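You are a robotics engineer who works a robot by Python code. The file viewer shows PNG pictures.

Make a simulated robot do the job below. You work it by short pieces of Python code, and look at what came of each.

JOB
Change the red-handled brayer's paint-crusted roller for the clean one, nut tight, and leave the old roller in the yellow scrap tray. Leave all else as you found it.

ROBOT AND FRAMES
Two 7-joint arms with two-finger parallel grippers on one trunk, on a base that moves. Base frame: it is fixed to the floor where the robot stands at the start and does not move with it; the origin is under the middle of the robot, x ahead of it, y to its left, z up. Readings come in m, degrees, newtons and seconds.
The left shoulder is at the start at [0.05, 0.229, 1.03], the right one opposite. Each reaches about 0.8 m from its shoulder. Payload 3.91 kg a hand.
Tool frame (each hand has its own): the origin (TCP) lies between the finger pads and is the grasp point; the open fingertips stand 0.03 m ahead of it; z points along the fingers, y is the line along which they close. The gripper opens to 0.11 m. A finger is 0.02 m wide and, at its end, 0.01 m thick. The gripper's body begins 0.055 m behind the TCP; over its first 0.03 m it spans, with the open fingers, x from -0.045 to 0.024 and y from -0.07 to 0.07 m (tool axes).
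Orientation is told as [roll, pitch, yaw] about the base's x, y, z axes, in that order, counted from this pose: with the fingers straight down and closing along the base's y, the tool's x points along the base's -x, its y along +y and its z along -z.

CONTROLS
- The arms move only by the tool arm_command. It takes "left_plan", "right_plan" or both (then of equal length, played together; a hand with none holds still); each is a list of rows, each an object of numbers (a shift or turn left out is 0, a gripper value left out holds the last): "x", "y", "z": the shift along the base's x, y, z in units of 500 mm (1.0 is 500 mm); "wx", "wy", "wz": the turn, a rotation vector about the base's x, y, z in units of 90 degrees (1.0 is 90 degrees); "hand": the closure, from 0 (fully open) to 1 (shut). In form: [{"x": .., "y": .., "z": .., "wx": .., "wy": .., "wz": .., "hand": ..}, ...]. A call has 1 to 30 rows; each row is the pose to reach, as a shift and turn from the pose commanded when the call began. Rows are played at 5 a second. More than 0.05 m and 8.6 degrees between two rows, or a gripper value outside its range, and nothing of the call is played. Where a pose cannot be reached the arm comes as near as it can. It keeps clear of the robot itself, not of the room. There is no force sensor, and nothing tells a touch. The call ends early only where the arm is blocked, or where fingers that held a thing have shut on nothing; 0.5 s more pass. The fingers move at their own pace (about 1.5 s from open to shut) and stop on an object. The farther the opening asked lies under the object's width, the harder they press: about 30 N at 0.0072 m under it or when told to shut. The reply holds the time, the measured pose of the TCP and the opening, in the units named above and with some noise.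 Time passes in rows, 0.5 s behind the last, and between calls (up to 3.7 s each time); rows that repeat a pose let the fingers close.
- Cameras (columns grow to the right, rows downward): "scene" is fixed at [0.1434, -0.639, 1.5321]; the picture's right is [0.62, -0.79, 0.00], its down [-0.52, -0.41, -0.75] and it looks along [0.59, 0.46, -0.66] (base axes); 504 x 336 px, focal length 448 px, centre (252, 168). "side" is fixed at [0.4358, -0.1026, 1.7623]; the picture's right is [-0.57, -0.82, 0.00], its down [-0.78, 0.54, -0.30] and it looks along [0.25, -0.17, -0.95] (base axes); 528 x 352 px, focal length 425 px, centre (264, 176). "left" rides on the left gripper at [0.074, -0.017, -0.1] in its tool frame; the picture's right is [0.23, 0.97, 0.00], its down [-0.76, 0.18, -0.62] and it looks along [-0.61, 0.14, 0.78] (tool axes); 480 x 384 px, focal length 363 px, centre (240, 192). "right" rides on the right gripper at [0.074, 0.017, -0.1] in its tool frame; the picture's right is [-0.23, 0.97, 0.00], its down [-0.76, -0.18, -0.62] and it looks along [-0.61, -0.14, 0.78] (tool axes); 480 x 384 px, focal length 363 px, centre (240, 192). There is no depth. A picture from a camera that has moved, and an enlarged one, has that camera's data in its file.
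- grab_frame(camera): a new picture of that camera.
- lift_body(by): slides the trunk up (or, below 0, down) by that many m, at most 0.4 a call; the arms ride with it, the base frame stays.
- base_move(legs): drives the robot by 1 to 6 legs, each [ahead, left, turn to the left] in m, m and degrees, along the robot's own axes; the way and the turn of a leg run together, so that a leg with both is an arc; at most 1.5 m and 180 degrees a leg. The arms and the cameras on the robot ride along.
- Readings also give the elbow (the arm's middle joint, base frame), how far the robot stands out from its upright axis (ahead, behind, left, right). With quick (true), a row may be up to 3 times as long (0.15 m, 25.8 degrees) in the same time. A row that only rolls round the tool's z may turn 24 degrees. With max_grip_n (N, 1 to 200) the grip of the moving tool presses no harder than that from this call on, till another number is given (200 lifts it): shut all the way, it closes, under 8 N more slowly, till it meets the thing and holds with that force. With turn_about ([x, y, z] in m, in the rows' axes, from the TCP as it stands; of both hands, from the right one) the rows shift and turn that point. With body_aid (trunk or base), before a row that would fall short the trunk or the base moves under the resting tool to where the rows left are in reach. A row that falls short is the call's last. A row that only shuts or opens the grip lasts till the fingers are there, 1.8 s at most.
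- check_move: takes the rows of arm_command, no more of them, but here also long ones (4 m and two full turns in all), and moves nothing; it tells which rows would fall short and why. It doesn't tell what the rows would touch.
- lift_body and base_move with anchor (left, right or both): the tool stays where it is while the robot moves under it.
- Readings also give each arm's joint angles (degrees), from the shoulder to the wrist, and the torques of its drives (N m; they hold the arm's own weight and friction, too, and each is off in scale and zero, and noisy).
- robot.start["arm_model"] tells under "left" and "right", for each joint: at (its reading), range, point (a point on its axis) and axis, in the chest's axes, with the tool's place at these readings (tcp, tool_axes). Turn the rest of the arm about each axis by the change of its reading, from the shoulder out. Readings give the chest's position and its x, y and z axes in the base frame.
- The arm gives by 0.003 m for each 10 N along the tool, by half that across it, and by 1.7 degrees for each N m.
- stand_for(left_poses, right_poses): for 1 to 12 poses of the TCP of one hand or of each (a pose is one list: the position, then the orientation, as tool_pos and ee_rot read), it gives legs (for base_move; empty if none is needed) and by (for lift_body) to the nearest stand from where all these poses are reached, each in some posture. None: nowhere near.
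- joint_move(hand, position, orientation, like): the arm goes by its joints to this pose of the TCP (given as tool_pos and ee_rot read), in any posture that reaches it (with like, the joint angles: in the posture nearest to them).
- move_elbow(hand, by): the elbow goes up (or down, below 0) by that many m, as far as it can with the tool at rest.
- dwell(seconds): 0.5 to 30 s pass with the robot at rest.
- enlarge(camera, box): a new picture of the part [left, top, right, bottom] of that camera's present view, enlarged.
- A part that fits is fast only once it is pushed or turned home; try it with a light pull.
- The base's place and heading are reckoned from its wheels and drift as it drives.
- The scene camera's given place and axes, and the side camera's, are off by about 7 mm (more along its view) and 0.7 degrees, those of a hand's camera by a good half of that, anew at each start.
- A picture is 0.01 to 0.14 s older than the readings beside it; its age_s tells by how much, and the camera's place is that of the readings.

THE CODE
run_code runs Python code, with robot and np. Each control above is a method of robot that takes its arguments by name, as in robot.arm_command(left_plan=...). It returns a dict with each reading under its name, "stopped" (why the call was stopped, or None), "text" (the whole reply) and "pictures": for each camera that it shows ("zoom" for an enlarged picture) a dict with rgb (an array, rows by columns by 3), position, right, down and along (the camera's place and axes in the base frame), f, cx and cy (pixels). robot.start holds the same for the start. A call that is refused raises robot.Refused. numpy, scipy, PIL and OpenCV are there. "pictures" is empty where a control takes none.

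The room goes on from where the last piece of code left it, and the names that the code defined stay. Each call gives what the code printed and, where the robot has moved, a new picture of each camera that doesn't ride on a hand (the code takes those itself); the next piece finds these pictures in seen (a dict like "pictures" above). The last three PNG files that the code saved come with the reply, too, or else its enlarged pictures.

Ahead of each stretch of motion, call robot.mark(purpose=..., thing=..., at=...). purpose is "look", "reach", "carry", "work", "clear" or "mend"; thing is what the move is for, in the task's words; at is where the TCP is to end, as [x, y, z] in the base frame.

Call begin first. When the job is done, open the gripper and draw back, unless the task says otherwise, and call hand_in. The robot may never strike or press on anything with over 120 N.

Request:
begin()

```text
The code runs in /workdir/runs/start0.
t: 0.0
left_tool_pos: [0.469, 0.104, 1.0609]
left_ee_rot: [0.0, -0.1, 0.0]
left_gripper_width: 0.1097
left_joint angles: [106.6, 23.4, -73.0, 80.9, 102.7, -115.2, 62.7]
left_joint torques: [13.5, 0.35, 6.07, -1.28, 0.08, -0.03, 0.02]
left_elbow: [0.3304, 0.3338, 1.1187]
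right_tool_pos: [0.3511, -0.225, 0.994]
right_ee_rot: [0.1, 0.0, 0.0]
right_gripper_width: 0.1102
right_joint angles: [93.3, 54.5, -61.9, 120.4, -71.4, 115.2, -109.5]
right_joint torques: [10.82, 0.25, 4.34, -1.59, 0.1, 0.05, 0.01]
right_elbow: [0.2459, -0.4706, 1.0472]
trunk travel left (down, up): [-0.25, 0.253]
robot x, y, heading: [-0.0012, -0.002, -0.0]
stands out: [0.515, 0.295, 0.405, 0.54]
chest position: [0.0005, 0.0008, 1.0309]
chest axes: [[1.0, 0.0, 0.0], [0.0, 1.0, 0.0], [0.0, 0.0, 1.0]]
at 0 s; pictures: scene, side
```

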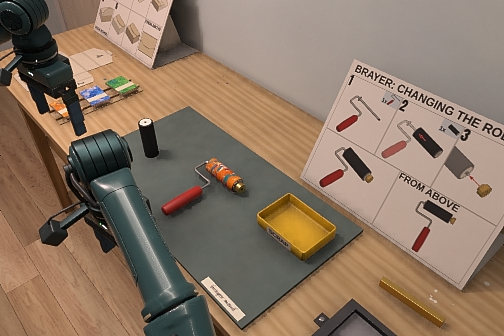

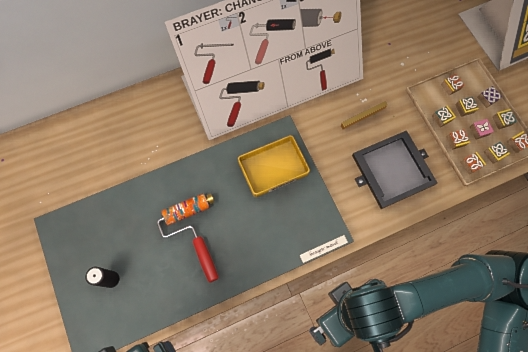

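```python
from PIL import Image
import json
def save(p,name):
    Image.fromarray(p['rgb']).save(name)
z=robot.enlarge(camera='scene',box=[296,50,504,300]); save(z['pictures']['zoom'],'a.png')
z=robot.enlarge(camera='side',box=[160,0,370,140]); save(z['pictures']['zoom'],'b.png')
z=robot.enlarge(camera='side',box=[140,180,250,290]); save(z['pictures']['zoom'],'c.png')
print({k:(v if k!='rgb' else v.shape) for k,v in z['pictures']['zoom'].items()})
print(robot.start.keys()); print(robot.start['arm_model'])
```

```text
{'position': array([ 0.4358, -0.1026,  1.7623]), 'right': array([-0.5691, -0.8222,  0.    ]), 'down': array([-0.7834,  0.5423, -0.3035]), 'along': array([ 0.2496, -0.1728, -0.9528]), 'f': 1361.1, 'cx': 484.8, 'cy': -12.8, 'age_s': 0.05, 'rgb': (352, 528, 3)}
dict_keys(['stopped', 'text', 't', 'left_tool_pos', 'left_ee_rot', 'left_gripper_width', 'left_joint angles', 'left_joint torques', 'left_elbow', 'right_tool_pos', 'right_ee_rot', 'right_gripper_width', 'right_joint angles', 'right_joint torques', 'right_elbow', 'trunk travel left (down, up)', 'robot x, y, heading', 'stands out', 'chest position', 'chest axes', 'pictures', 'arm_model'])
{'left': {'at': [106.65, 23.39, -73.02, 80.93, 102.66, -115.17, 62.69], 'range': [[-66.0, 170.0], [-23.0, 147.0], [-147.0, 147.0], [2.0, 144.0], [-164.0, 164.0], [-115.0, 115.0], [-172.0, 172.0]], 'point': [[0.05, 0.1646, 0.0], [0.05, 0.229, 0.0], [0.1318, 0.2659, 0.0245], [0.3282, 0.3345, 0.0893], [0.3845, 0.2679, 0.1341], [0.4693, 0.1039, 0.2208], [0.4693, 0.1039, 0.1658]], 'axis': [[0.0, -1.0, 0.0], [-0.2865, 0.0, 0.9581], [-0.8793, -0.397, -0.263], [0.3851, -0.268, -0.8831], [-0.4153, 0.8042, -0.4252], [-0.8885, -0.4588, 0.0], [0.0001, -0.0001, 1.0]], 'slides': [False, False, False, False, False, False, False], 'tcp':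 [0.4692, 0.1039, 0.0308], 'tool_axes': [[-1.0, -0.0001, 0.0001], [-0.0001, 1.0, 0.0001], [-0.0001, 0.0001, -1.0]]}, 'right': {'at': [93.33, 54.48, -61.85, 120.35, -71.43, 115.16, -109.46], 'range': [[-66.0, 170.0], [-23.0, 147.0], [-147.0, 147.0], [2.0, 144.0], [-164.0, 164.0], [-115.0, 115.0], [-172.0, 172.0]], 'point': [[0.05, -0.1646, 0.0], [0.05, -0.229, 0.0], [0.1039, -0.3047, 0.0031], [0.2436, -0.4711, 0.0207], [0.2895, -0.398, 0.0673], [0.351, -0.2239, 0.1541], [0.351, -0.2239, 0.0991]], 'axis': [[0.0, -1.0, 0.0], [0.0581, 0.0, -0.9983], [0.5801, -0.8139, 0.0337], [-0.4345, -0.2741, 0.8579], [0.3014, 0.8534, 0.4253], [-0.9429, 0.3331, 0.0], [0.0, 0.0001, -1.0]], 'slides': [False, False, False, False, False, False, False], 'tcp': [0.351, -0.2239, -0.0359], 'tool_axes': [[-1.0, -0.0001, 0.0], [-0.0001, 1.0, 0.0001], [0.0, 0.0001, -1.0]]}}
at 0 s; pictures: a.png, b.png, c.png
```

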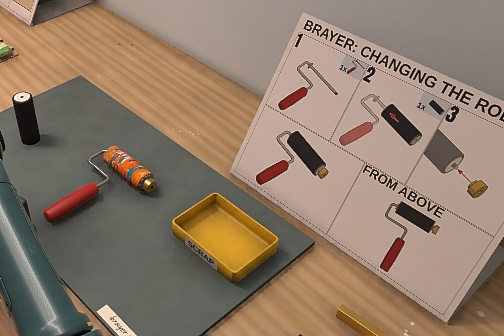

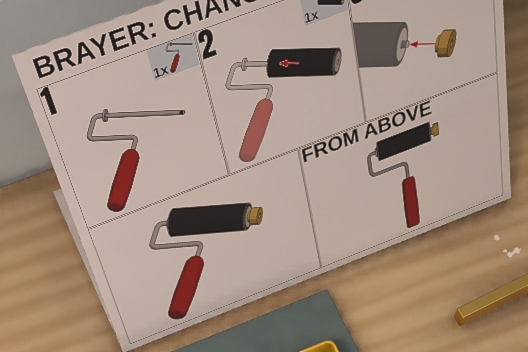

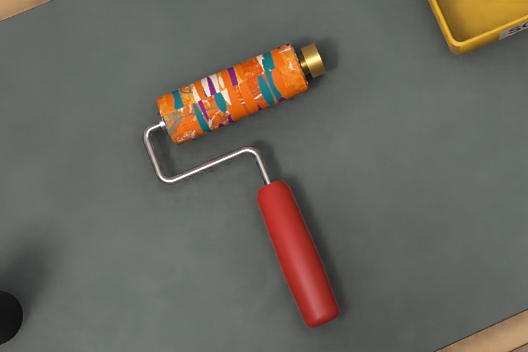

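```python
Z={}
def zoom(cam,box,name):
    z=robot.enlarge(camera=cam,box=box)['pictures']['zoom']; Z[name]=z; save(z,name+'.png'); return z
zoom('scene',[190,145,268,197],'sc_br')
zoom('side',[152,182,230,234],'sd_br')
zoom('scene',[110,110,188,162],'sc_cl')
```

```text
at 0 s; pictures: sc_br.png, sd_br.png, sc_cl.png
```

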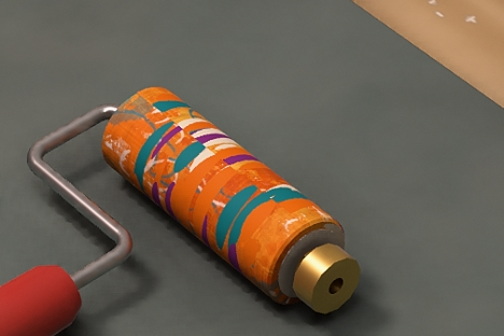

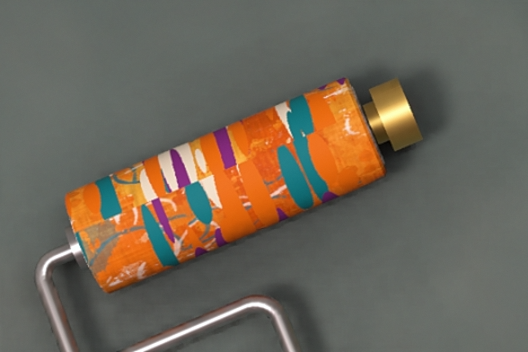

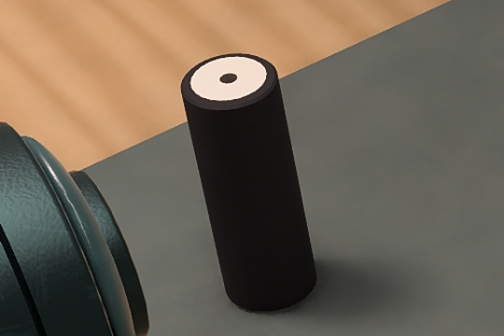

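```python
zoom('side',[65,250,143,302],'sd_cl')
zoom('side',[268,-0,358,60],'sd_card')
zoom('scene',[400,120,504,210],'sc_card')
```

```text
at 0 s; pictures: sd_cl.png, sd_card.png, sc_card.png
```

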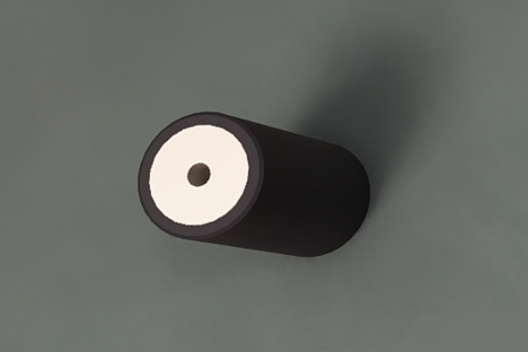

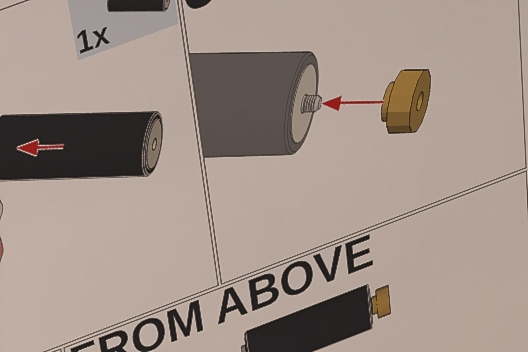

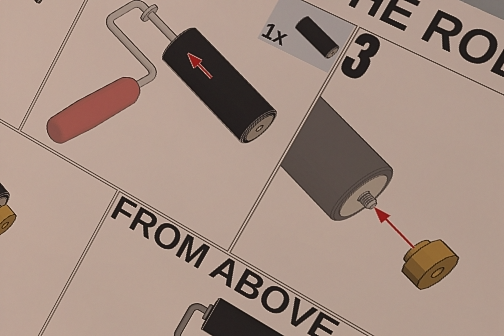

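```python
def ray(p,u,v):
    d=np.array(p['along'])+np.array(p['right'])*(u-p['cx'])/p['f']+np.array(p['down'])*(v-p['cy'])/p['f']
    return np.array(p['position'],float),d/np.linalg.norm(d)
def tri(*obs):
    A=np.zeros((3,3));b=np.zeros(3);rs=[]
    for p,u,v in obs:
        o,d=ray(p,u,v);M=np.eye(3)-np.outer(d,d);A+=M;b+=M@o;rs.append((o,M))
    x=np.linalg.solve(A,b)
    return x,[round(float(np.linalg.norm(M@(x-o))),4) for o,M in rs]
def onz(p,u,v,z):
    o,d=ray(p,u,v);return o+d*(z-o[2])/d[2]
def proj(p,x):
    r=np.array(x)-np.array(p['position']);w=r@np.array(p['along'])
    return np.array([p['cx']+p['f']*(r@np.array(p['right']))/w,p['cy']+p['f']*(r@np.array(p['down']))/w])
np.set_printoptions(precision=4,suppress=True)
print('clean top',tri((Z['sc_cl'],228.5,78),(Z['sd_cl'],198.5,174.5)))
print('nut face',tri((Z['sc_br'],336,286),(Z['sd_br'],411,110)))
S=robot.start['pictures']
print('mat corners',tri((S['scene'],189,107),(S['side'],35,218)),tri((S['scene'],363,231),(S['side'],291,117)),tri((S['scene'],242,328),(S['side'],353,241)))
zoom('scene',[150,165,228,217],'sc_h')
zoom('side',[160,225,250,285],'sd_h')
l=robot.grab_frame(camera='left')['pictures']['left'];r=robot.grab_frame(camera='right')['pictures']['right']
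Image.fromarray(np.hstack([l['rgb'],r['rgb']])).save('hands.png')
print({k:v for k,v in l.items() if k!='rgb'});print({k:v for k,v in r.items() if k!='rgb'})
```

```text
clean top (array([0.6962, 0.1404, 0.8703]), [0.0061, 0.0061])
nut face (array([ 0.7188, -0.1516,  0.7925]), [0.0063, 0.0063])
mat corners (array([0.9294, 0.2263, 0.7568]), [0.0042, 0.0042]) (array([ 0.7895, -0.4319,  0.7792]), [0.0071, 0.0071]) (array([ 0.4525, -0.3655,  0.7757]), [0.0073, 0.0073])
{'position': array([0.3961, 0.0869, 1.1624]), 'right': array([-0.2276,  0.9737, -0.0006]), 'down': array([0.761 , 0.1782, 0.6238]), 'along': array([ 0.6075,  0.1415, -0.7816]), 'f': 362.6, 'cx': 240.0, 'cy': 192.0, 'age_s': 0.042}
{'position': array([ 0.2794, -0.2075,  1.0941]), 'right': array([ 0.2264,  0.9741, -0.0001]), 'down': array([ 0.7612, -0.177 ,  0.6239]), 'along': array([ 0.6076, -0.1413, -0.7816]), 'f': 362.6, 'cx': 240.0, 'cy': 192.0, 'age_s': 0.019}
at 0 s; pictures: sc_h.png, sd_h.png, hands.png
```

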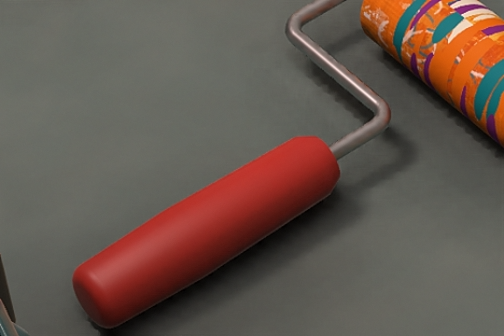

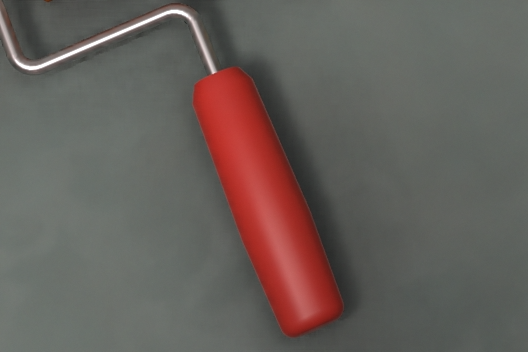

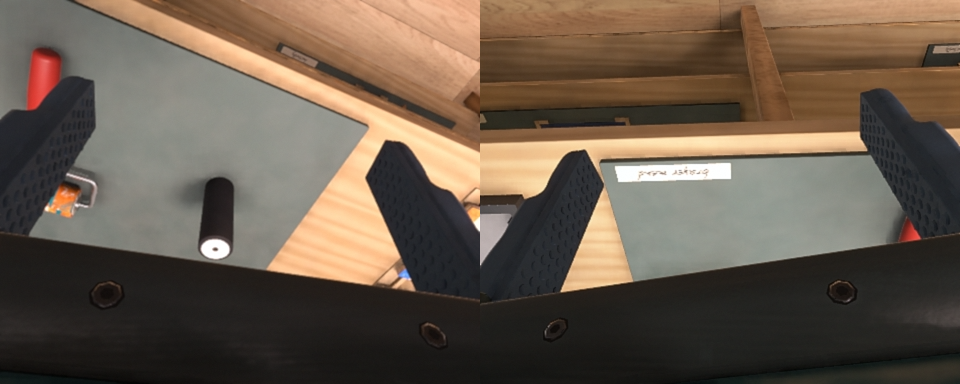

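```python
import cv2, os
def zat(cam,u,v,name,mag=6):
    W,H={'scene':(504,336),'side':(528,352),'left':(480,384),'right':(480,384)}[cam]
    w,h=W/mag,H/mag
    l=int(round(min(max(u-w/2,0),W-w)));t=int(round(min(max(v-h/2,0),H-h)))
    z=robot.enlarge(camera=cam,box=[l,t,int(l+w),int(t+h)])['pictures']['zoom'];Z[name]=z;return z
def sheet(names,fn,cols=2):
    ims=[]
    for n in names:
        im=np.zeros((384,528,3),np.uint8);a=Z[n]['rgb'] if isinstance(n,str) else n;im[:a.shape[0],:a.shape[1]]=a;ims.append(im)
    while len(ims)%cols: ims.append(np.zeros((384,528,3),np.uint8))
    Image.fromarray(np.vstack([np.hstack(ims[i:i+cols]) for i in range(0,len(ims),cols)])).save(fn)
Z['l0']=l;Z['r0']=r
zat('scene',225,303,'sc_lab');zat('side',326,248,'sd_lab');zat('right',185,170,'r_lab',mag=3)
for n in ['sc_lab','sd_lab','r_lab']: save(Z[n],n+'.png')
```

```text
at 0 s; pictures: sc_lab.png, sd_lab.png, r_lab.png
```

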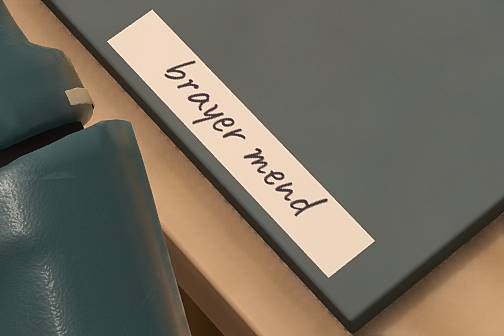

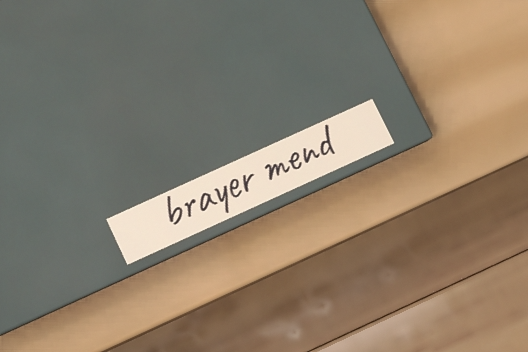

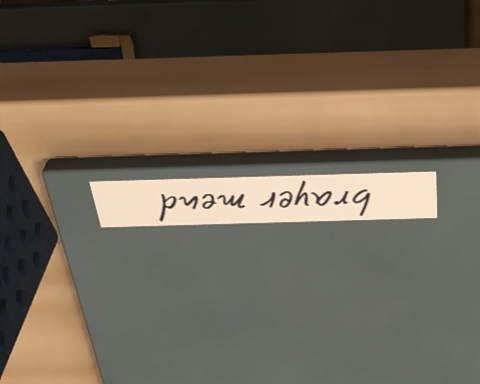

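```python
zat('scene',189,110,'sc_A');zat('side',40,220,'sd_A');zat('scene',360,231,'sc_B');zat('side',291,120,'sd_B')
sheet(['sc_A','sd_A','sc_B','sd_B'],'s1.png')
zat('left',216,220,'l_cl',mag=4);zat('left',70,195,'l_br');zat('left',45,75,'l_h',mag=5);zat('left',365,125,'l_D')
sheet(['l_cl','l_br','l_h','l_D'],'s2.png')
```

```text
at 0 s; pictures: s1.png, s2.png
```

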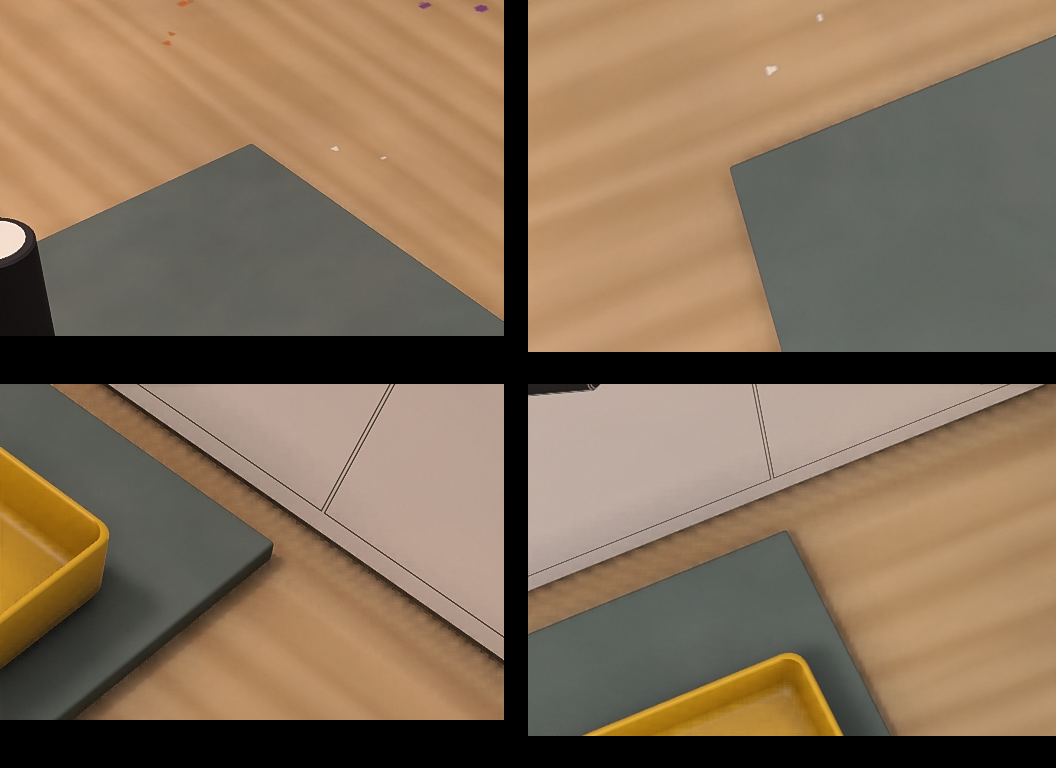

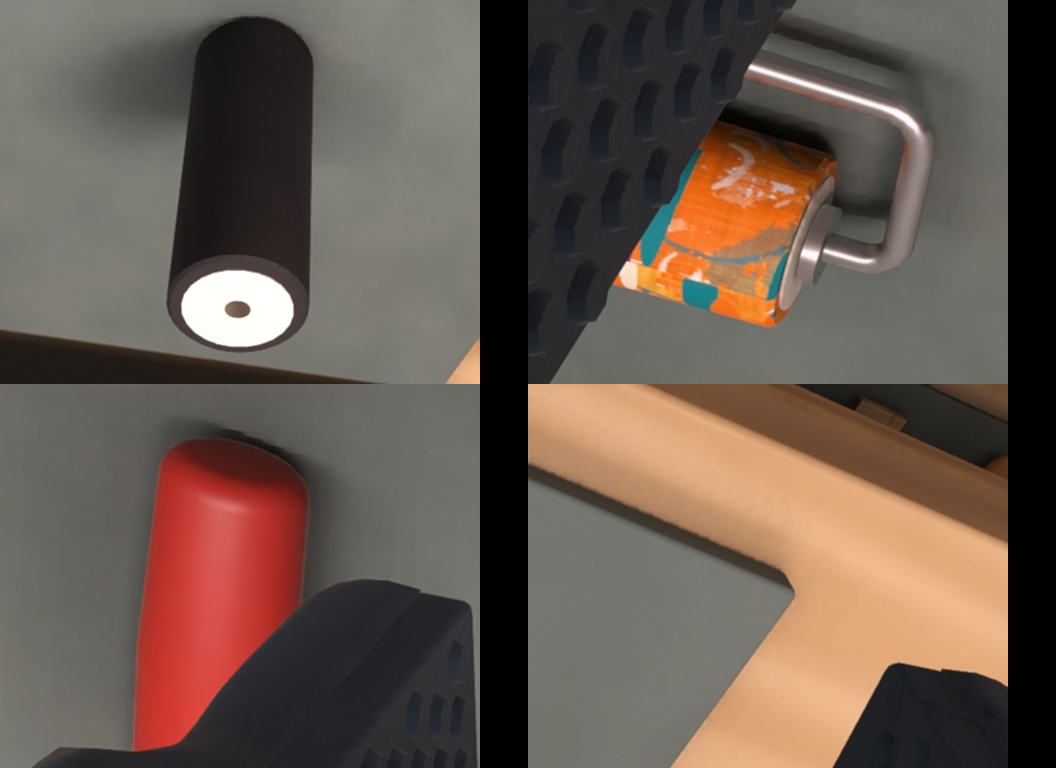

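```python
from scipy.optimize import least_squares
from scipy.spatial.transform import Rotation as Rot
CAMS=['scene','side','left','right']
CAL={c:np.zeros(6) for c in CAMS}
def cor(p,cam,cal=None):
    c=(CAL if cal is None else cal)[cam]
    R=np.array([p['right'],p['down'],p['along']],float).T
    U,_,Vt=np.linalg.svd(R);R=U@Vt
    R2=R@Rot.from_rotvec(c[3:]).as_matrix()
    q=dict(p);q['position']=np.array(p['position'])+R@c[:3];q['right'],q['down'],q['along']=R2.T
    return q
OBS=[('cl','scene','sc_cl',228.5,78),('cl','side','sd_cl',198.5,174.5),('cl','left','l_cl',237.5,309.5),
('L1','scene','sc_lab',107,41),('L2','scene','sc_lab',153,9.5),('L3','scene','sc_lab',375,240),('L4','scene','sc_lab',329,277.5),
('L1','side','sd_lab',127.5,264.5),('L2','side','sd_lab',106.5,219),('L3','side','sd_lab',372.5,99),('L4','side','sd_lab',394.5,144),
('L1','right','r_lab',436.5,171.5),('L2','right','r_lab',437.5,217.5),('L3','right','r_lab',101,227.5),('L4','right','r_lab',89.5,182),
('A','scene','sc_A',252,143.5),('A','side','sd_A',729.5-528,167),('B','scene','sc_B',274,544-384),('B','side','sd_B',787.5-528,530-384),
('C','side','sd_lab',432,137),('C','scene','sc_lab',352,322),('C','right','r_lab',42,170),('D','left','l_D',796-528,596-384)]
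names=['cl','L1','L2','L3','L4','A','B','C','D']
x0={'cl':[.696,.14,.87],'L1':[.48,-.25,.77],'L2':[.5,-.25,.77],'L3':[.48,-.35,.77],'L4':[.46,-.35,.77],'A':[.93,.22,.77],'B':[.79,-.43,.77],'C':[.45,-.365,.77],'D':[.58,.3,.77]}
def unpack(x):
    cal={c:x[6*i:6*i+6] for i,c in enumerate(CAMS)};P={n:x[24+3*i:27+3*i] for i,n in enumerate(names)};return cal,P
def res(x):
    cal,P=unpack(x);r=[]
    for n,c,im,u,v in OBS: r+=list((proj(cor(Z[im],c,cal),P[n])-[u,v])/(1.0 if n[0] in 'cL' else 2))
    for c in CAMS:
        s=1 if c in('scene','side') else .55
        r+=list(cal[c][:3]/(np.array([.004,.004,.008])*s))+list(cal[c][3:]/(np.radians(.45)*s))
    for n in 'BCD': r.append((P[n][2]-P['A'][2])/.0003)
    for n in ['L1','L2','L3','L4']: r.append((P[n][2]-P['A'][2]-.0003)/.0004)
    r+=list((P['A']+P['C']-P['B']-P['D'])[:2]/.0007); r.append((P['A']-P['B'])@(P['C']-P['B'])/.0005)
    return np.array(r)
sol=least_squares(res,np.r_[np.zeros(24),np.concatenate([x0[n] for n in names])])
CAL,P0=unpack(sol.x);print(sol.cost,CAL,P0,sep='\n')
cov=np.linalg.inv(sol.jac.T@sol.jac);print(np.sqrt(np.diag(cov))[24:30])
def C(n): return cor(Z[n],{'sc':'scene','sd':'side','l':'left','r':'right'}[n.split('_')[0]])
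print('nut face',tri((C('sc_br'),336,286),(C('sd_br'),411,110)))
print('handle front',tri((C('sc_h'),328,158),(C('sd_h'),214,73)))
print('handle end',tri((C('sc_h'),92,299),(C('sd_h'),316,326),(C('l_h'),238,466-384)))
print('bend1',tri((C('sc_h'),383,116),(C('sd_h'),184,9)))
print('bend2',tri((C('sc_h'),293,26),(C('sd_h'),24,67),(C('l_br'),914-528,124)))
```

```text
9.262386852770618
{'scene': array([-0.0041, -0.0025, -0.0069,  0.0074, -0.0113,  0.0066]), 'side': array([ 0.0012, -0.0008,  0.0019,  0.0007,  0.0072, -0.0081]), 'left': array([-0.0009,  0.001 ,  0.0049, -0.0019, -0.0017,  0.0022]), 'right': array([-0.0003, -0.0011, -0.0009,  0.0015,  0.    , -0.0052])}
{'cl': array([0.6737, 0.1243, 0.9089]), 'L1': array([ 0.4675, -0.2415,  0.8082]), 'L2': array([ 0.4853, -0.2449,  0.8081]), 'L3': array([ 0.4651, -0.3536,  0.8083]), 'L4': array([ 0.4472, -0.3502,  0.8081]), 'A': array([0.8925, 0.2057, 0.8078]), 'B': array([ 0.7764, -0.4259,  0.8078]), 'C': array([ 0.4406, -0.364 ,  0.8077]), 'D': array([0.5562, 0.2676, 0.8078])}
[0.0035 0.0024 0.0033 0.0026 0.0019 0.0039]
nut face (array([ 0.6995, -0.1542,  0.826 ]), [0.0003, 0.0003])
handle front (array([ 0.6447, -0.0767,  0.8221]), [0.0002, 0.0002])
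handle end (array([ 0.5449, -0.0596,  0.8218]), [0.0006, 0.0008, 0.0005])
bend1 (array([ 0.6708, -0.08  ,  0.8253]), [0.0005, 0.0005])
bend2 (array([ 0.6861, -0.0198,  0.8258]), [0.0003, 0.0006, 0.0004])
at 0 s; pictures: none, as the robot has not moved
```

```python
print(tri((Z['l_cl'],237.5,309.5),(Z['sd_cl'],198.5,174.5)),tri((Z['l_cl'],237.5,309.5),(Z['sc_cl'],228.5,78)))
print(tri((Z['r_lab'],436.5,171.5),(Z['sd_lab'],127.5,264.5)),tri((Z['r_lab'],436.5,171.5),(Z['sc_lab'],107,41)))
p=C('sd_br');h=0.826
pts={k:onz(p,*uv,h) for k,uv in dict(r1=(64,195),r2=(349,77),r3=(386,175),r4=(107,294),n1=(370,88),n2=(397,78),n3=(424,141),n4=(395,151),h1=(362,106),h2=(378,143),ax0=(44,262),c1=(66,230),c2=(81,267)).items()}
for k,v in pts.items():print(k,v)
d=lambda a,b:np.linalg.norm(pts[a]-pts[b])
print('roller len',d('r1','r2'),d('r3','r4'),'dia',d('r1','r4'),d('r2','r3'),'nut dia',d('n1','n4'),d('n2','n3'),'thick',d('n1','n2'),d('n3','n4'),'hub',d('h1','h2'))
ax=(pts['r2']+pts['r3']-pts['r1']-pts['r4']);print('axis ang',np.degrees(np.arctan2(ax[1],ax[0])))
p=C('sd_cl');f=lambda a,b:np.linalg.norm(onz(p,*a,.909)-onz(p,*b,.909))
print('clean dia',f((138,176),(264,176)),'cap',f((149.5,175),(249,175)),'bore',f((187,175),(210,175)))
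zat('side',274,166,'sd_tray',mag=4.5);zat('scene',296,226,'sc_tray',mag=4.5)
sheet(['sd_tray','sc_tray'],'s1.png')
zat('side',200,203,'sd_nut',mag=14);zat('scene',238,187,'sc_nut',mag=14)
sheet(['sd_nut','sc_nut'],'s2.png')
```

```text
(array([0.6807, 0.1303, 0.9027]), [0.0041, 0.0041]) (array([0.6971, 0.1286, 0.8812]), [0.0035, 0.0035])
(array([ 0.4711, -0.2373,  0.8054]), [0.0045, 0.0045]) (array([ 0.4849, -0.2452,  0.7816]), [0.0023, 0.0023])
r1 [ 0.7393 -0.0435  0.826 ]
r2 [ 0.7207 -0.1429  0.826 ]
r3 [ 0.6851 -0.1352  0.826 ]
r4 [ 0.7026 -0.0384  0.826 ]
n1 [ 0.7135 -0.1467  0.826 ]
n2 [ 0.7113 -0.1561  0.826 ]
n3 [ 0.6878 -0.1519  0.826 ]
n4 [ 0.6904 -0.1421  0.826 ]
h1 [ 0.7097 -0.1412  0.826 ]
h2 [ 0.6959 -0.1389  0.826 ]
ax0 [ 0.7235 -0.0267  0.826 ]
c1 [ 0.7287 -0.0381  0.826 ]
c2 [ 0.7152 -0.0359  0.826 ]
roller len 0.1011383057750407 0.09839547257752738 dia 0.03705039670316085 0.03641544773572729 nut dia 0.023583429960342402 0.023874706877691523 thick 0.009579565496958469 0.010140352467933246 hub 0.014019611377555823
axis ang -100.43436117045702
clean dia 0.03613508571990966 cap 0.028537853485543996 bore 0.006596658398303049
at 0 s; pictures: s1.png, s2.png
```

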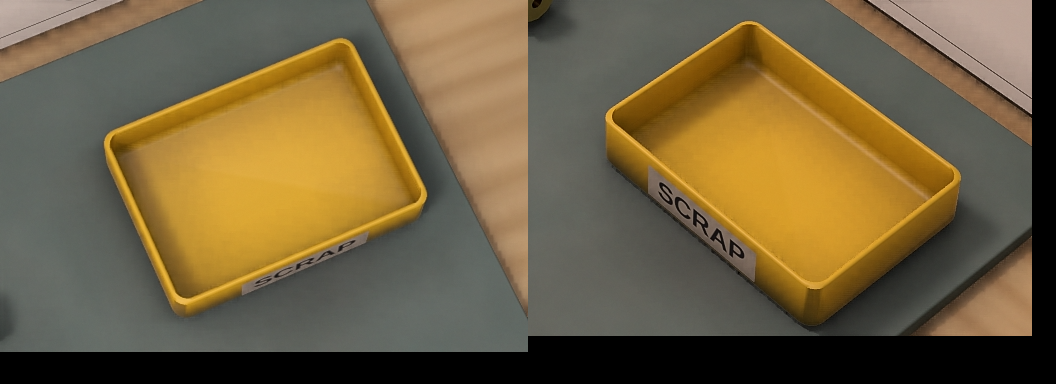

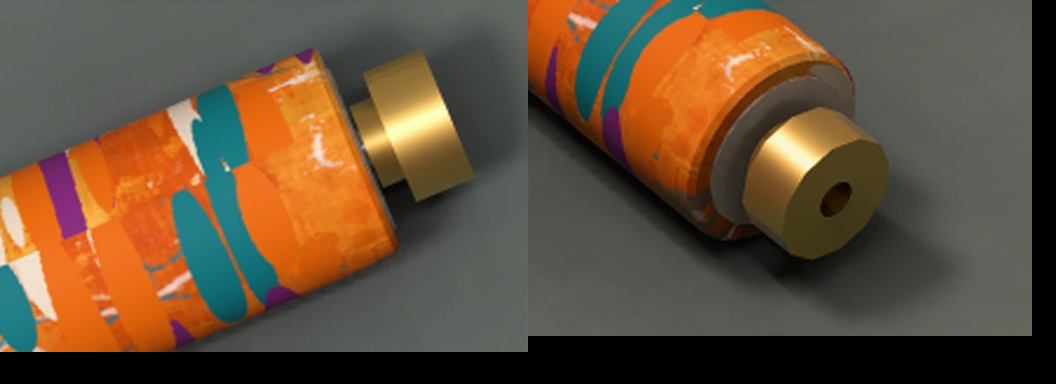

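```python
for a,b in [((107,138),(750-528,21)),((346,39),(960-528,175)),((426,198),(814-528,287)),((180,305),(607-528,117))]:
    print('tray',tri((C('sd_tray'),*a),(C('sc_tray'),*b)))
AM=robot.start['arm_model']
R0=np.diag([-1.,1,-1])
def rpy2R(e): return Rot.from_euler('xyz',e,degrees=True).as_matrix()@R0
def R2rpy(R): return Rot.from_matrix(R@R0.T).as_euler('xyz',degrees=True)
def rv(axis,deg): 
    a=np.array(axis,float);return Rot.from_rotvec(a/np.linalg.norm(a)*np.radians(deg)).as_matrix()
def fk(h,q,chest=np.zeros(3),Rc=np.eye(3)):
    m=AM[h];R=np.eye(3);t=np.zeros(3);pts=[]
    for i in range(7):
        p=np.array(m['point'][i]);pts.append(R@p+t)
        Ri=rv(m['axis'][i],q[i]-m['at'][i]);t=t+R@(p-Ri@p);R=R@Ri
    return chest+Rc@(R@np.array(m['tcp'])+t),Rc@R@np.array(m['tool_axes']).T,chest+np.array(pts)@Rc.T
def ik(h,p,R,chest,q0=None,Rc=np.eye(3)):
    m=AM[h];rg=np.array(m['range']);q0=np.array(m['at'] if q0 is None else q0,float);q0=np.clip(q0,rg[:,0]+1,rg[:,1]-1)
    def f(q):
        a,b,_=fk(h,q,chest,Rc)
        return np.r_[(a-p)*1000,Rot.from_matrix(b@R.T).as_rotvec()*300,(q-q0)*.003,np.maximum(0,15-np.minimum(q-rg[:,0],rg[:,1]-q))*.03]
    s=least_squares(f,q0,bounds=(rg[:,0],rg[:,1]));return s.x,np.linalg.norm(s.fun[:6])
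X,Y,Zv=np.eye(3)
yawB=-10.0
uB=rv(Zv,yawB)@X
RLg=rv(Zv,yawB)@rv(Y,-33)@R0
print(RLg[:,2],R2rpy(RLg))
gc=np.array([.6447,-.0767,.822])-.022*uB
pLg=gc-.022*RLg[:,2]
for ch in ([.13,.12,1.18],[.13,.10,1.15],[.14,.12,1.22]):
    ch=np.array(ch);print('chest',ch)
    q,e=ik('left',pLg,RLg,ch);print('L grasp',q.round(),round(e,1),fk('left',q,ch)[2][3])
    for yw in (-10,-25):
        RLw=rv(Zv,yw)@rv(X,-90)@rv(Y,-33)@R0;uw=rv(Zv,yw)@X
        axl=np.array([.60,-.06,.92]);pLw=axl-.09*uw-.022*RLw[:,2]
        q2,e=ik('left',pLw,RLw,ch,q);print('L work',yw,q2.round(),round(e,1),fk('left',q2,ch)[2][[3,5]].ravel())
    q=None
    for n,p,R in [('nut',[.6,-.06,1.005],R0),('ins',[.6,-.06,1.09],R0),('nutdown',[.58,-.17,.843],R0),('clean',[.674,.124,.9],R0),('clean up',[.674,.124,1.05],R0),('old',[.6,-.075,.94],rv(Zv,-10)@rv(X,60)@rv(Zv,90)@R0),('old2',[.6,-.075,.94],rv(Zv,-10)@rv(X,60)@rv(Zv,-90)@R0),('tray',[.68,-.32,.85],rv(Zv,-10)@rv(X,-30)@rv(Zv,-90)@R0)]:
        q,e=ik('right',np.array(p),R,ch,q);print(n,q.round(),round(e,1),fk('right',q,ch)[2][3])
zat('side',290,320,'sd_floor',mag=2.5);save(Z['sd_floor'],'a.png')
```

```text
tray (array([ 0.7439, -0.2546,  0.8387]), [0.0, 0.0])
tray (array([ 0.7198, -0.3875,  0.8387]), [0.0001, 0.0001])
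tray (array([ 0.6258, -0.3702,  0.8389]), [0.0003, 0.0003])
tray (array([ 0.6507, -0.2367,  0.8368]), [0.0006, 0.0006])
[ 0.5364 -0.0946 -0.8387] [  0. -33. -10.]
chest [0.13 0.12 1.18]
L grasp [ 64. -18. -94.  59.  34. -72.  78.] 0.0 [0.4397 0.2346 1.0537]
L work -10 [ 21.  17. -64. 103.  35.  -7.  81.] 0.0 [0.2981 0.421  0.9019 0.4286 0.1508 0.92  ]
L work -25 [ 10.   5. -36.  97.  88. -46.  17.] 0.0 [0.2493 0.3644 0.8776 0.489  0.188  0.92  ]
nut [  81.   41.  -76.  100.  -95.   99. -123.] 0.0 [ 0.4237 -0.2991  1.1484]
ins [  99.   41.  -85.   97.  -81.  100. -123.] 0.0 [ 0.4238 -0.2968  1.2224]
nutdown [  76.   56.  -98.   98. -101.   72. -136.] 0.0 [ 0.364  -0.3546  1.1315]
clean [  82.    3.  -93.   58.  -95.   82. -125.] 0.0 [ 0.4871 -0.1076  1.1329]
clean up [  95.    4.  -87.   60.  -88.   96. -124.] 0.0 [ 0.4893 -0.1113  1.2087]
old [ 109.   51. -147.   96. -164.  -39. -123.] 8.7 [ 0.3768 -0.3445  1.2284]
old2 [ 109.   51. -147.   96. -164.  -39.   57.] 8.7 [ 0.3768 -0.3445  1.2284]
tray [  91.   34. -132.   57.  -92.   72.  -53.] 0.0 [ 0.4442 -0.2723  1.1715]
chest [0.13 0.1  1.15]
L grasp [ 70. -13. -95.  69.  39. -75.  80.] 0.0 [0.4586 0.24   1.0454]
L work -10 [ 21.  20. -61. 110.  35. -12.  84.] 0.0 [0.2976 0.4179 0.8765 0.4286 0.1508 0.92  ]
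L work -25 [ 59.  30. -96. 103.  44.  14. 103.] 0.0 [0.4159 0.4676 1.0029 0.489  0.188  0.92  ]
nut [  87.   38.  -78.   99.  -91.  100. -120.] 0.0 [ 0.4352 -0.306   1.1423]
ins [ 106.   37.  -88.   94.  -77.  101. -122.] 0.0 [ 0.4293 -0.3004  1.2206]
nutdown [  83.   55. -102.  101.  -98.   73. -132.] 0.0 [ 0.3739 -0.3701  1.1219]
clean [  86.    0.  -96.   56.  -90.   83. -124.] 0.0 [ 0.4892 -0.1105  1.1263]
clean up [ 100.   -0.  -89.   54.  -83.   97. -125.] 0.0 [ 0.4855 -0.1072  1.2024]
old [ 113.   50. -147.   99. -164.  -36. -119.] 10.8 [ 0.3764 -0.3606  1.2158]
old2 [ 113.   50. -147.   99. -164.  -36.   61.] 10.8 [ 0.3764 -0.3606  1.2158]
tray [  96.   35. -132.   62.  -92.   76.  -51.] 0.0 [ 0.4434 -0.2933  1.1625]
chest [0.14 0.12 1.22]
L grasp [ 59. -19. -95.  55.  29. -69.  78.] 0.0 [0.4339 0.2299 1.069 ]
L work -10 [ 21.  17. -69.  98.  33.   1.  82.] 0.0 [0.3037 0.4235 0.9407 0.4286 0.1508 0.92  ]
L work -25 [ 50.  24. -97.  92.  36.  20. 104.] 0.0 [0.4113 0.4566 1.0304 0.489  0.188  0.92  ]
nut [  77.   43.  -78.  102.  -98.   95. -122.] 0.0 [ 0.4265 -0.3044  1.1711]
ins [  91.   42.  -80.  101.  -87.  100. -121.] 0.0 [ 0.4322 -0.3035  1.2258]
nutdown [  67.   55.  -93.   96. -106.   70. -136.] 0.0 [ 0.3673 -0.3521  1.1426]
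clean [  75.    4.  -90.   58. -102.   81. -125.] 0.0 [ 0.49   -0.1087  1.1393]
clean up [  88.    6.  -83.   64.  -94.   95. -122.] 0.0 [ 0.5004 -0.1201  1.2132]
old [ 104.   51. -147.   95. -162.  -38. -129.] 0.0 [ 0.3914 -0.3435  1.2511]
old2 [ 149.  -23. -147.  144. -164.   57. -172.] 388.1 [0.3506 0.0222 1.4514]
tray [ 164.  -23. -147.  144. -164.  -16. -172.] 599.6 [0.2837 0.0222 1.4856]
at 0 s; pictures: a.png
```

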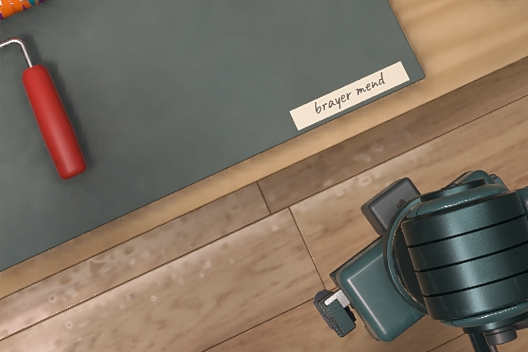

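```python
robot.mark(purpose='reach',thing="red-handled brayer",at=[0.469,0.104,1.231])
st=robot.lift_body(by=0.17);print(st['text'])
def grab(cam,name):
    p=robot.grab_frame(camera=cam)['pictures'][cam];Z[name]=p;return p
def look(cam,x,name,mag=6):
    p=robot.grab_frame(camera=cam)['pictures'][cam];u,v=proj(cor(p,cam),x);return zat(cam,u,v,name,mag)
grab('left','l_1');grab('right','r_1')
look('left',P0['cl'],'l_cl1');look('right',(P0['L1']+P0['L3'])/2+[0,-.008,0],'r_lab1',mag=4)
look('left',P0['D'],'l_D1');look('right',[.56,-.06,.82],'r_h1',mag=4)
sheet(['l_1','r_1'],'s1.png');sheet(['l_cl1','r_lab1','l_D1','r_h1'],'s2.png')
```

```text
t: 2.6
left_tool_pos: [0.4706, 0.1042, 1.2312]
left_ee_rot: [0.0, -0.1, 0.0]
left_gripper_width: 0.1097
left_joint angles: [106.7, 23.4, -73.1, 80.9, 102.7, -115.1, 62.7]
left_joint torques: [13.93, -0.4, 5.96, -1.13, 0.07, -0.1, 0.0]
left_elbow: [0.3304, 0.3395, 1.2878]
right_tool_pos: [0.3508, -0.2239, 1.163]
right_ee_rot: [0.1, 0.0, 0.0]
right_gripper_width: 0.1102
right_joint angles: [93.5, 54.6, -62.1, 120.4, -71.4, 115.0, -109.6]
right_joint torques: [11.28, -0.18, 4.55, -1.9, 0.19, 0.17, 0.03]
right_elbow: [0.2422, -0.4707, 1.2182]
trunk travel left (down, up): [-0.42, 0.083]
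robot x, y, heading: [-0.0012, -0.002, -0.0]
stands out: [0.515, 0.295, 0.405, 0.54]
chest position: [0.0004, -0.0007, 1.2]
chest axes: [[1.0, 0.0, -0.0001], [0.0, 1.0, 0.0], [0.0001, 0.0, 1.0]]
at 3 s; pictures: scene, side, s1.png, s2.png
```

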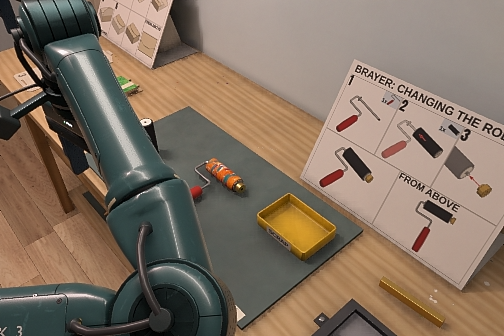

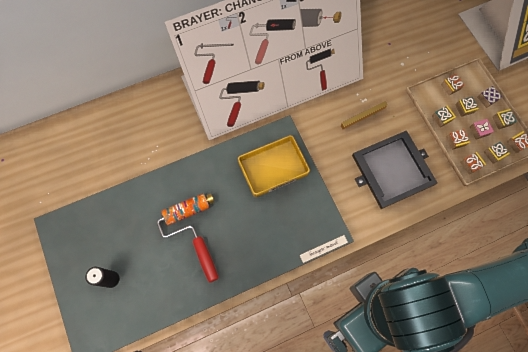

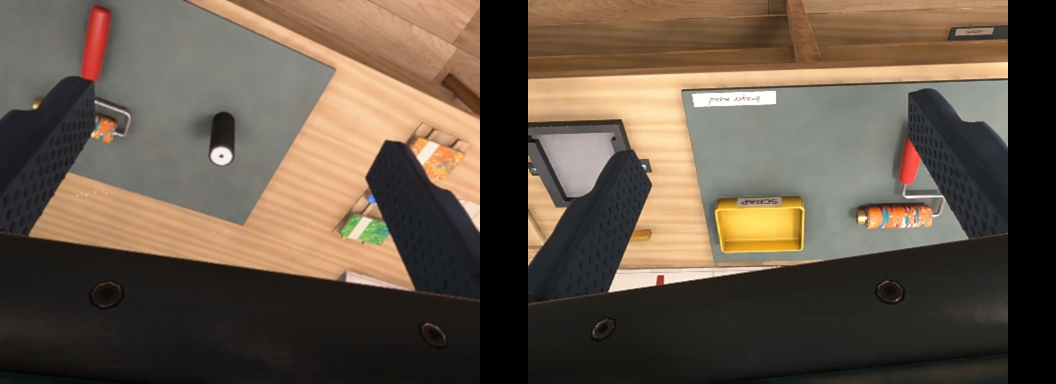

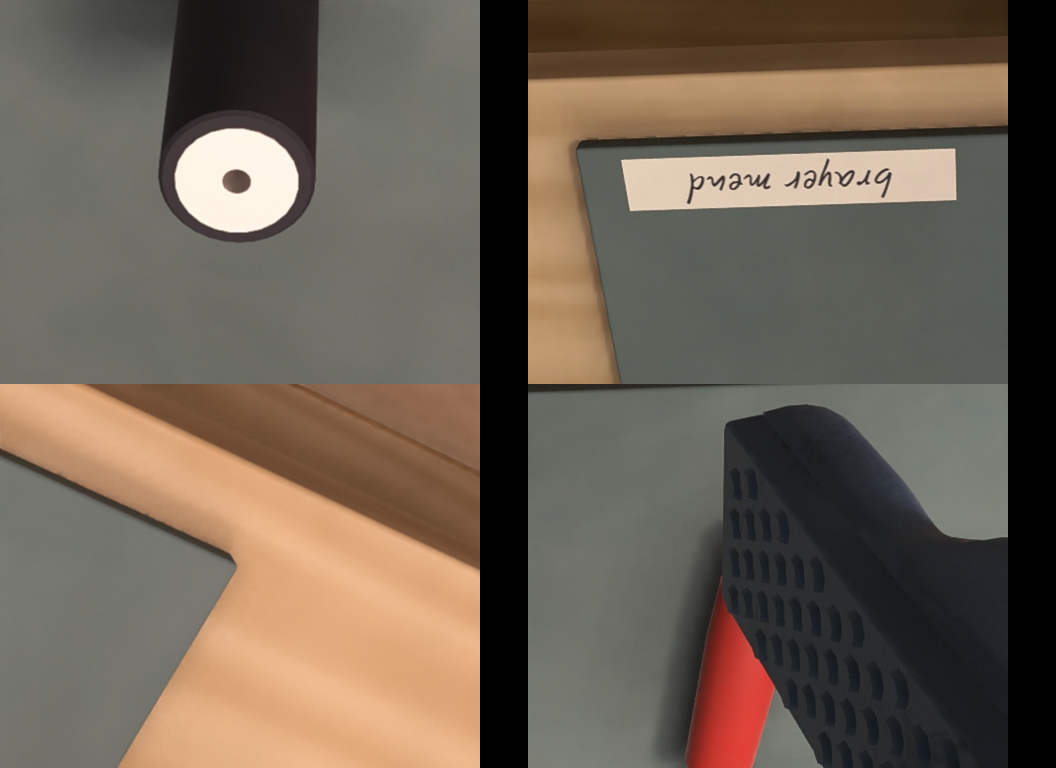

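```python
for i in range(4):
    g=robot.grab_frame(camera='left');print(g['pictures']['left']['position'],g['pictures']['left']['along'],g.get('left_tool_pos'),g.get('t'))
look('left',P0['A'],'l_A1');look('right',P0['B'],'r_B1');look('right',[.70,-.09,.826],'r_br1',mag=4);look('left',[.63,-.06,.826],'l_br1',mag=2.5)
sheet(['l_A1','r_B1','r_br1','l_br1'],'s2.png')
print(g['text'])
```

```text
[0.3963 0.0868 1.3299] [ 0.6067  0.1412 -0.7823] None None
[0.3963 0.0868 1.3299] [ 0.6067  0.1412 -0.7823] None None
[0.3963 0.0868 1.3299] [ 0.6067  0.1412 -0.7823] None None
[0.3963 0.0868 1.3299] [ 0.6067  0.1412 -0.7823] None None
taken
at 3 s; pictures: s2.png
```

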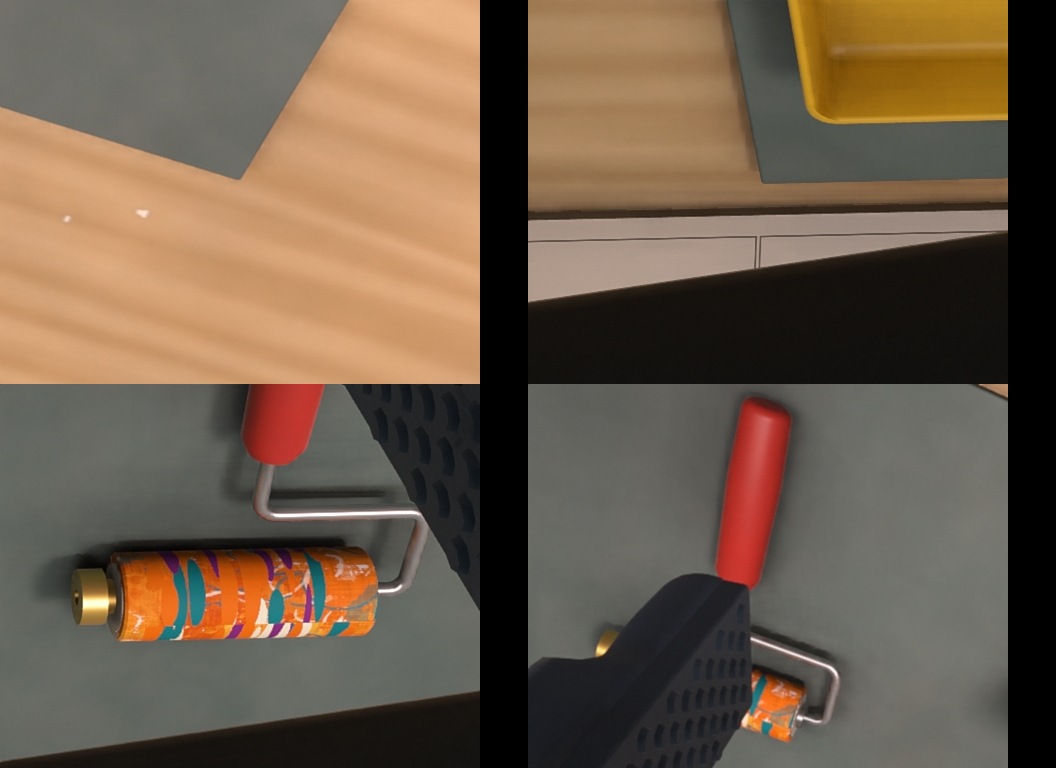

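```python
HE={}
for h,s in (('left',-1),('right',1)):
    al=np.array([-0.6071,-0.1413*s,0.7820]);al/=np.linalg.norm(al);ri=np.cross(al,[0,0,1.]);ri/=np.linalg.norm(ri)
    if ri[1]<0: ri=-ri
    HE[h]=(np.array([0.0737,0.0172*s,-0.1]),np.array([ri,np.cross(al,ri),al]).T)
print(HE)
def setpose(p,h,pos,R):
    p['rep']=(np.array(p['position']),np.array([p['right'],p['down'],p['along']]).T) if 'rep' not in p else p['rep']
    p['position']=np.array(pos)+R@HE[h][0];p['right'],p['down'],p['along']=(R@HE[h][1]).T;p['tool']=(np.array(pos),R.copy())
for n in ['l_cl','l_br','l_h','l_D']: setpose(Z[n],'left',[.4694,.1039,1.0609],rpy2R([0,-.04,0]))
for n in ['l_cl1','l_br1','l_A1','l_D1']: setpose(Z[n],'left',[.4694,.1039,1.2307],rpy2R([0,-.04,0]))
for n in ['r_lab']: setpose(Z[n],'right',[.3512,-.2241,.994],rpy2R([.04,0,0]))
for n in ['r_lab1','r_B1','r_br1']: setpose(Z[n],'right',[.3512,-.2241,1.1638],rpy2R([.04,0,0]))
OBS+=[('cl','left','l_cl1',236.8,181.3),('D','left','l_D1',238,566-384),('A','left','l_A1',241,181),('B','right','r_B1',761.5-528,183.5),
('L1','right','r_lab1',955.5-528,148.7),('L2','right','r_lab1',956.7-528,199.5),('L3','right','r_lab1',630-528,211.3),('L4','right','r_lab1',621-528,160),('C','right','r_lab1',575.5-528,148),
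('nut','scene','sc_br',336,286),('nut','side','sd_br',411,110),('nut','right','r_br1',76.5,597.5-384)]
names.append('nut');x0['nut']=[.7,-.154,.826]
sol=least_squares(res,np.r_[np.zeros(24),np.concatenate([x0[n] for n in names])])
CAL,P0=unpack(sol.x);print(sol.cost,CAL,P0,sep='\n')
cov=np.linalg.inv(sol.jac.T@sol.jac);print(np.sqrt(np.diag(cov))[12:30])
print(sol.fun[:2*len(OBS)].round(1))
hf=tri((C('sc_h'),328,158),(C('sd_h'),214,73));he=tri((C('sc_h'),92,299),(C('sd_h'),316,326),(C('l_h'),238,466-384));print(hf,he)
```

```text
{'left': (array([ 0.0737, -0.0172, -0.1   ]), array([[ 0.2267, -0.7616, -0.6071],
       [ 0.974 ,  0.1773,  0.1413],
       [-0.    , -0.6233,  0.782 ]])), 'right': (array([ 0.0737,  0.0172, -0.1   ]), array([[-0.2267, -0.7616, -0.6071],
       [ 0.974 , -0.1773, -0.1413],
       [ 0.    , -0.6233,  0.782 ]]))}
13.7664268433028
{'scene': array([-0.005 , -0.0019, -0.0055,  0.0072, -0.012 ,  0.0085]), 'side': array([ 0.0028,  0.0002,  0.0031, -0.0001,  0.0059, -0.0067]), 'left': array([-0.0002,  0.0008,  0.006 , -0.0053, -0.0017,  0.0066]), 'right': array([-0.0007,  0.0001, -0.0008,  0.0035,  0.0028, -0.0077])}
{'cl': array([0.6723, 0.1243, 0.9091]), 'L1': array([ 0.4661, -0.2404,  0.8083]), 'L2': array([ 0.4839, -0.2438,  0.8081]), 'L3': array([ 0.4637, -0.3523,  0.8084]), 'L4': array([ 0.4459, -0.349 ,  0.8083]), 'A': array([0.8914, 0.206 , 0.8079]), 'B': array([ 0.7738, -0.4249,  0.8079]), 'C': array([ 0.4392, -0.3627,  0.8077]), 'D': array([0.5568, 0.268 , 0.8079]), 'nut': array([ 0.6978, -0.1537,  0.8264])}
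[0.0017 0.0016 0.0028 0.0023 0.0023 0.0027 0.0016 0.0016 0.0027 0.0019
 0.002  0.0023 0.0027 0.0019 0.0025 0.0023 0.0017 0.0026]
[ 0.1 -0.1  0.2  0.1 -0.4 -0.1  0.3 -0.1 -0.2  0.   0.4  0.3 -0.2 -0.
 -0.3  0.2 -0.3  0.2 -0.2  0.  -0.  -0.6  0.   0.  -0.1  0.1  0.4  0.1
 -0.  -0.3 -0.1  0.1 -0.3  0.1  0.2 -0.1  0.2  0.4  1.   0.3 -0.8 -0.4
 -0.4  0.8  0.1 -0.5  0.4  0.2  0.2  0.8 -0.7 -0.3  0.5  0.1 -0.2 -0.3
 -0.3  0.2 -0.  -0.3  0.1 -0.2 -0.2  0.5 -0.2 -0.   0.3 -0.5  0.4 -0.3]
(array([ 0.6432, -0.0761,  0.8223]), [0.0002, 0.0002]) (array([ 0.5441, -0.0583,  0.8208]), [0.0006, 0.0005, 0.0002])
at 3 s; pictures: none, as the robot has not moved
```

```python
robot.mark(purpose='reach',thing="red-handled brayer",at=[0.599,0.214,1.231])
st=robot.base_move(legs=[[0.13,0.11,0]]);print(st['text'])
grab('left','l_2');grab('right','r_2')
look('left',P0['cl'],'l_cl2');look('left',P0['A'],'l_A2');look('right',[.70,-.09,.826],'r_br2',mag=3);look('right',P0['B'],'r_B2')
sheet(['l_2','r_2'],'s1.png');sheet(['l_cl2','l_A2','r_br2','r_B2'],'s2.png')
```

```text
t: 4.6
left_tool_pos: [0.5981, 0.2143, 1.2306]
left_ee_rot: [0.0, -0.1, 0.0]
left_gripper_width: 0.1097
left_joint angles: [106.8, 23.4, -73.1, 80.9, 102.7, -115.2, 62.7]
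left_joint torques: [13.52, -0.03, 5.99, -0.99, 0.0, -0.07, -0.01]
left_elbow: [0.4579, 0.4409, 1.2909]
right_tool_pos: [0.4797, -0.1149, 1.1633]
right_ee_rot: [0.1, 0.0, 0.0]
right_gripper_width: 0.1102
right_joint angles: [93.6, 54.6, -62.1, 120.3, -71.3, 115.0, -109.5]
right_joint torques: [10.74, 0.2, 4.4, -1.56, 0.11, 0.09, 0.02]
right_elbow: [0.3699, -0.3612, 1.2221]
trunk travel left (down, up): [-0.42, 0.083]
robot x, y, heading: [0.1298, 0.1091, 0.1]
stands out: [0.516, 0.295, 0.405, 0.539]
chest position: [0.1282, 0.1096, 1.2002]
chest axes: [[1.0, -0.0009, -0.0004], [0.0009, 1.0, -0.0004], [0.0004, 0.0004, 1.0]]
at 5 s; pictures: scene, side, s1.png, s2.png
```

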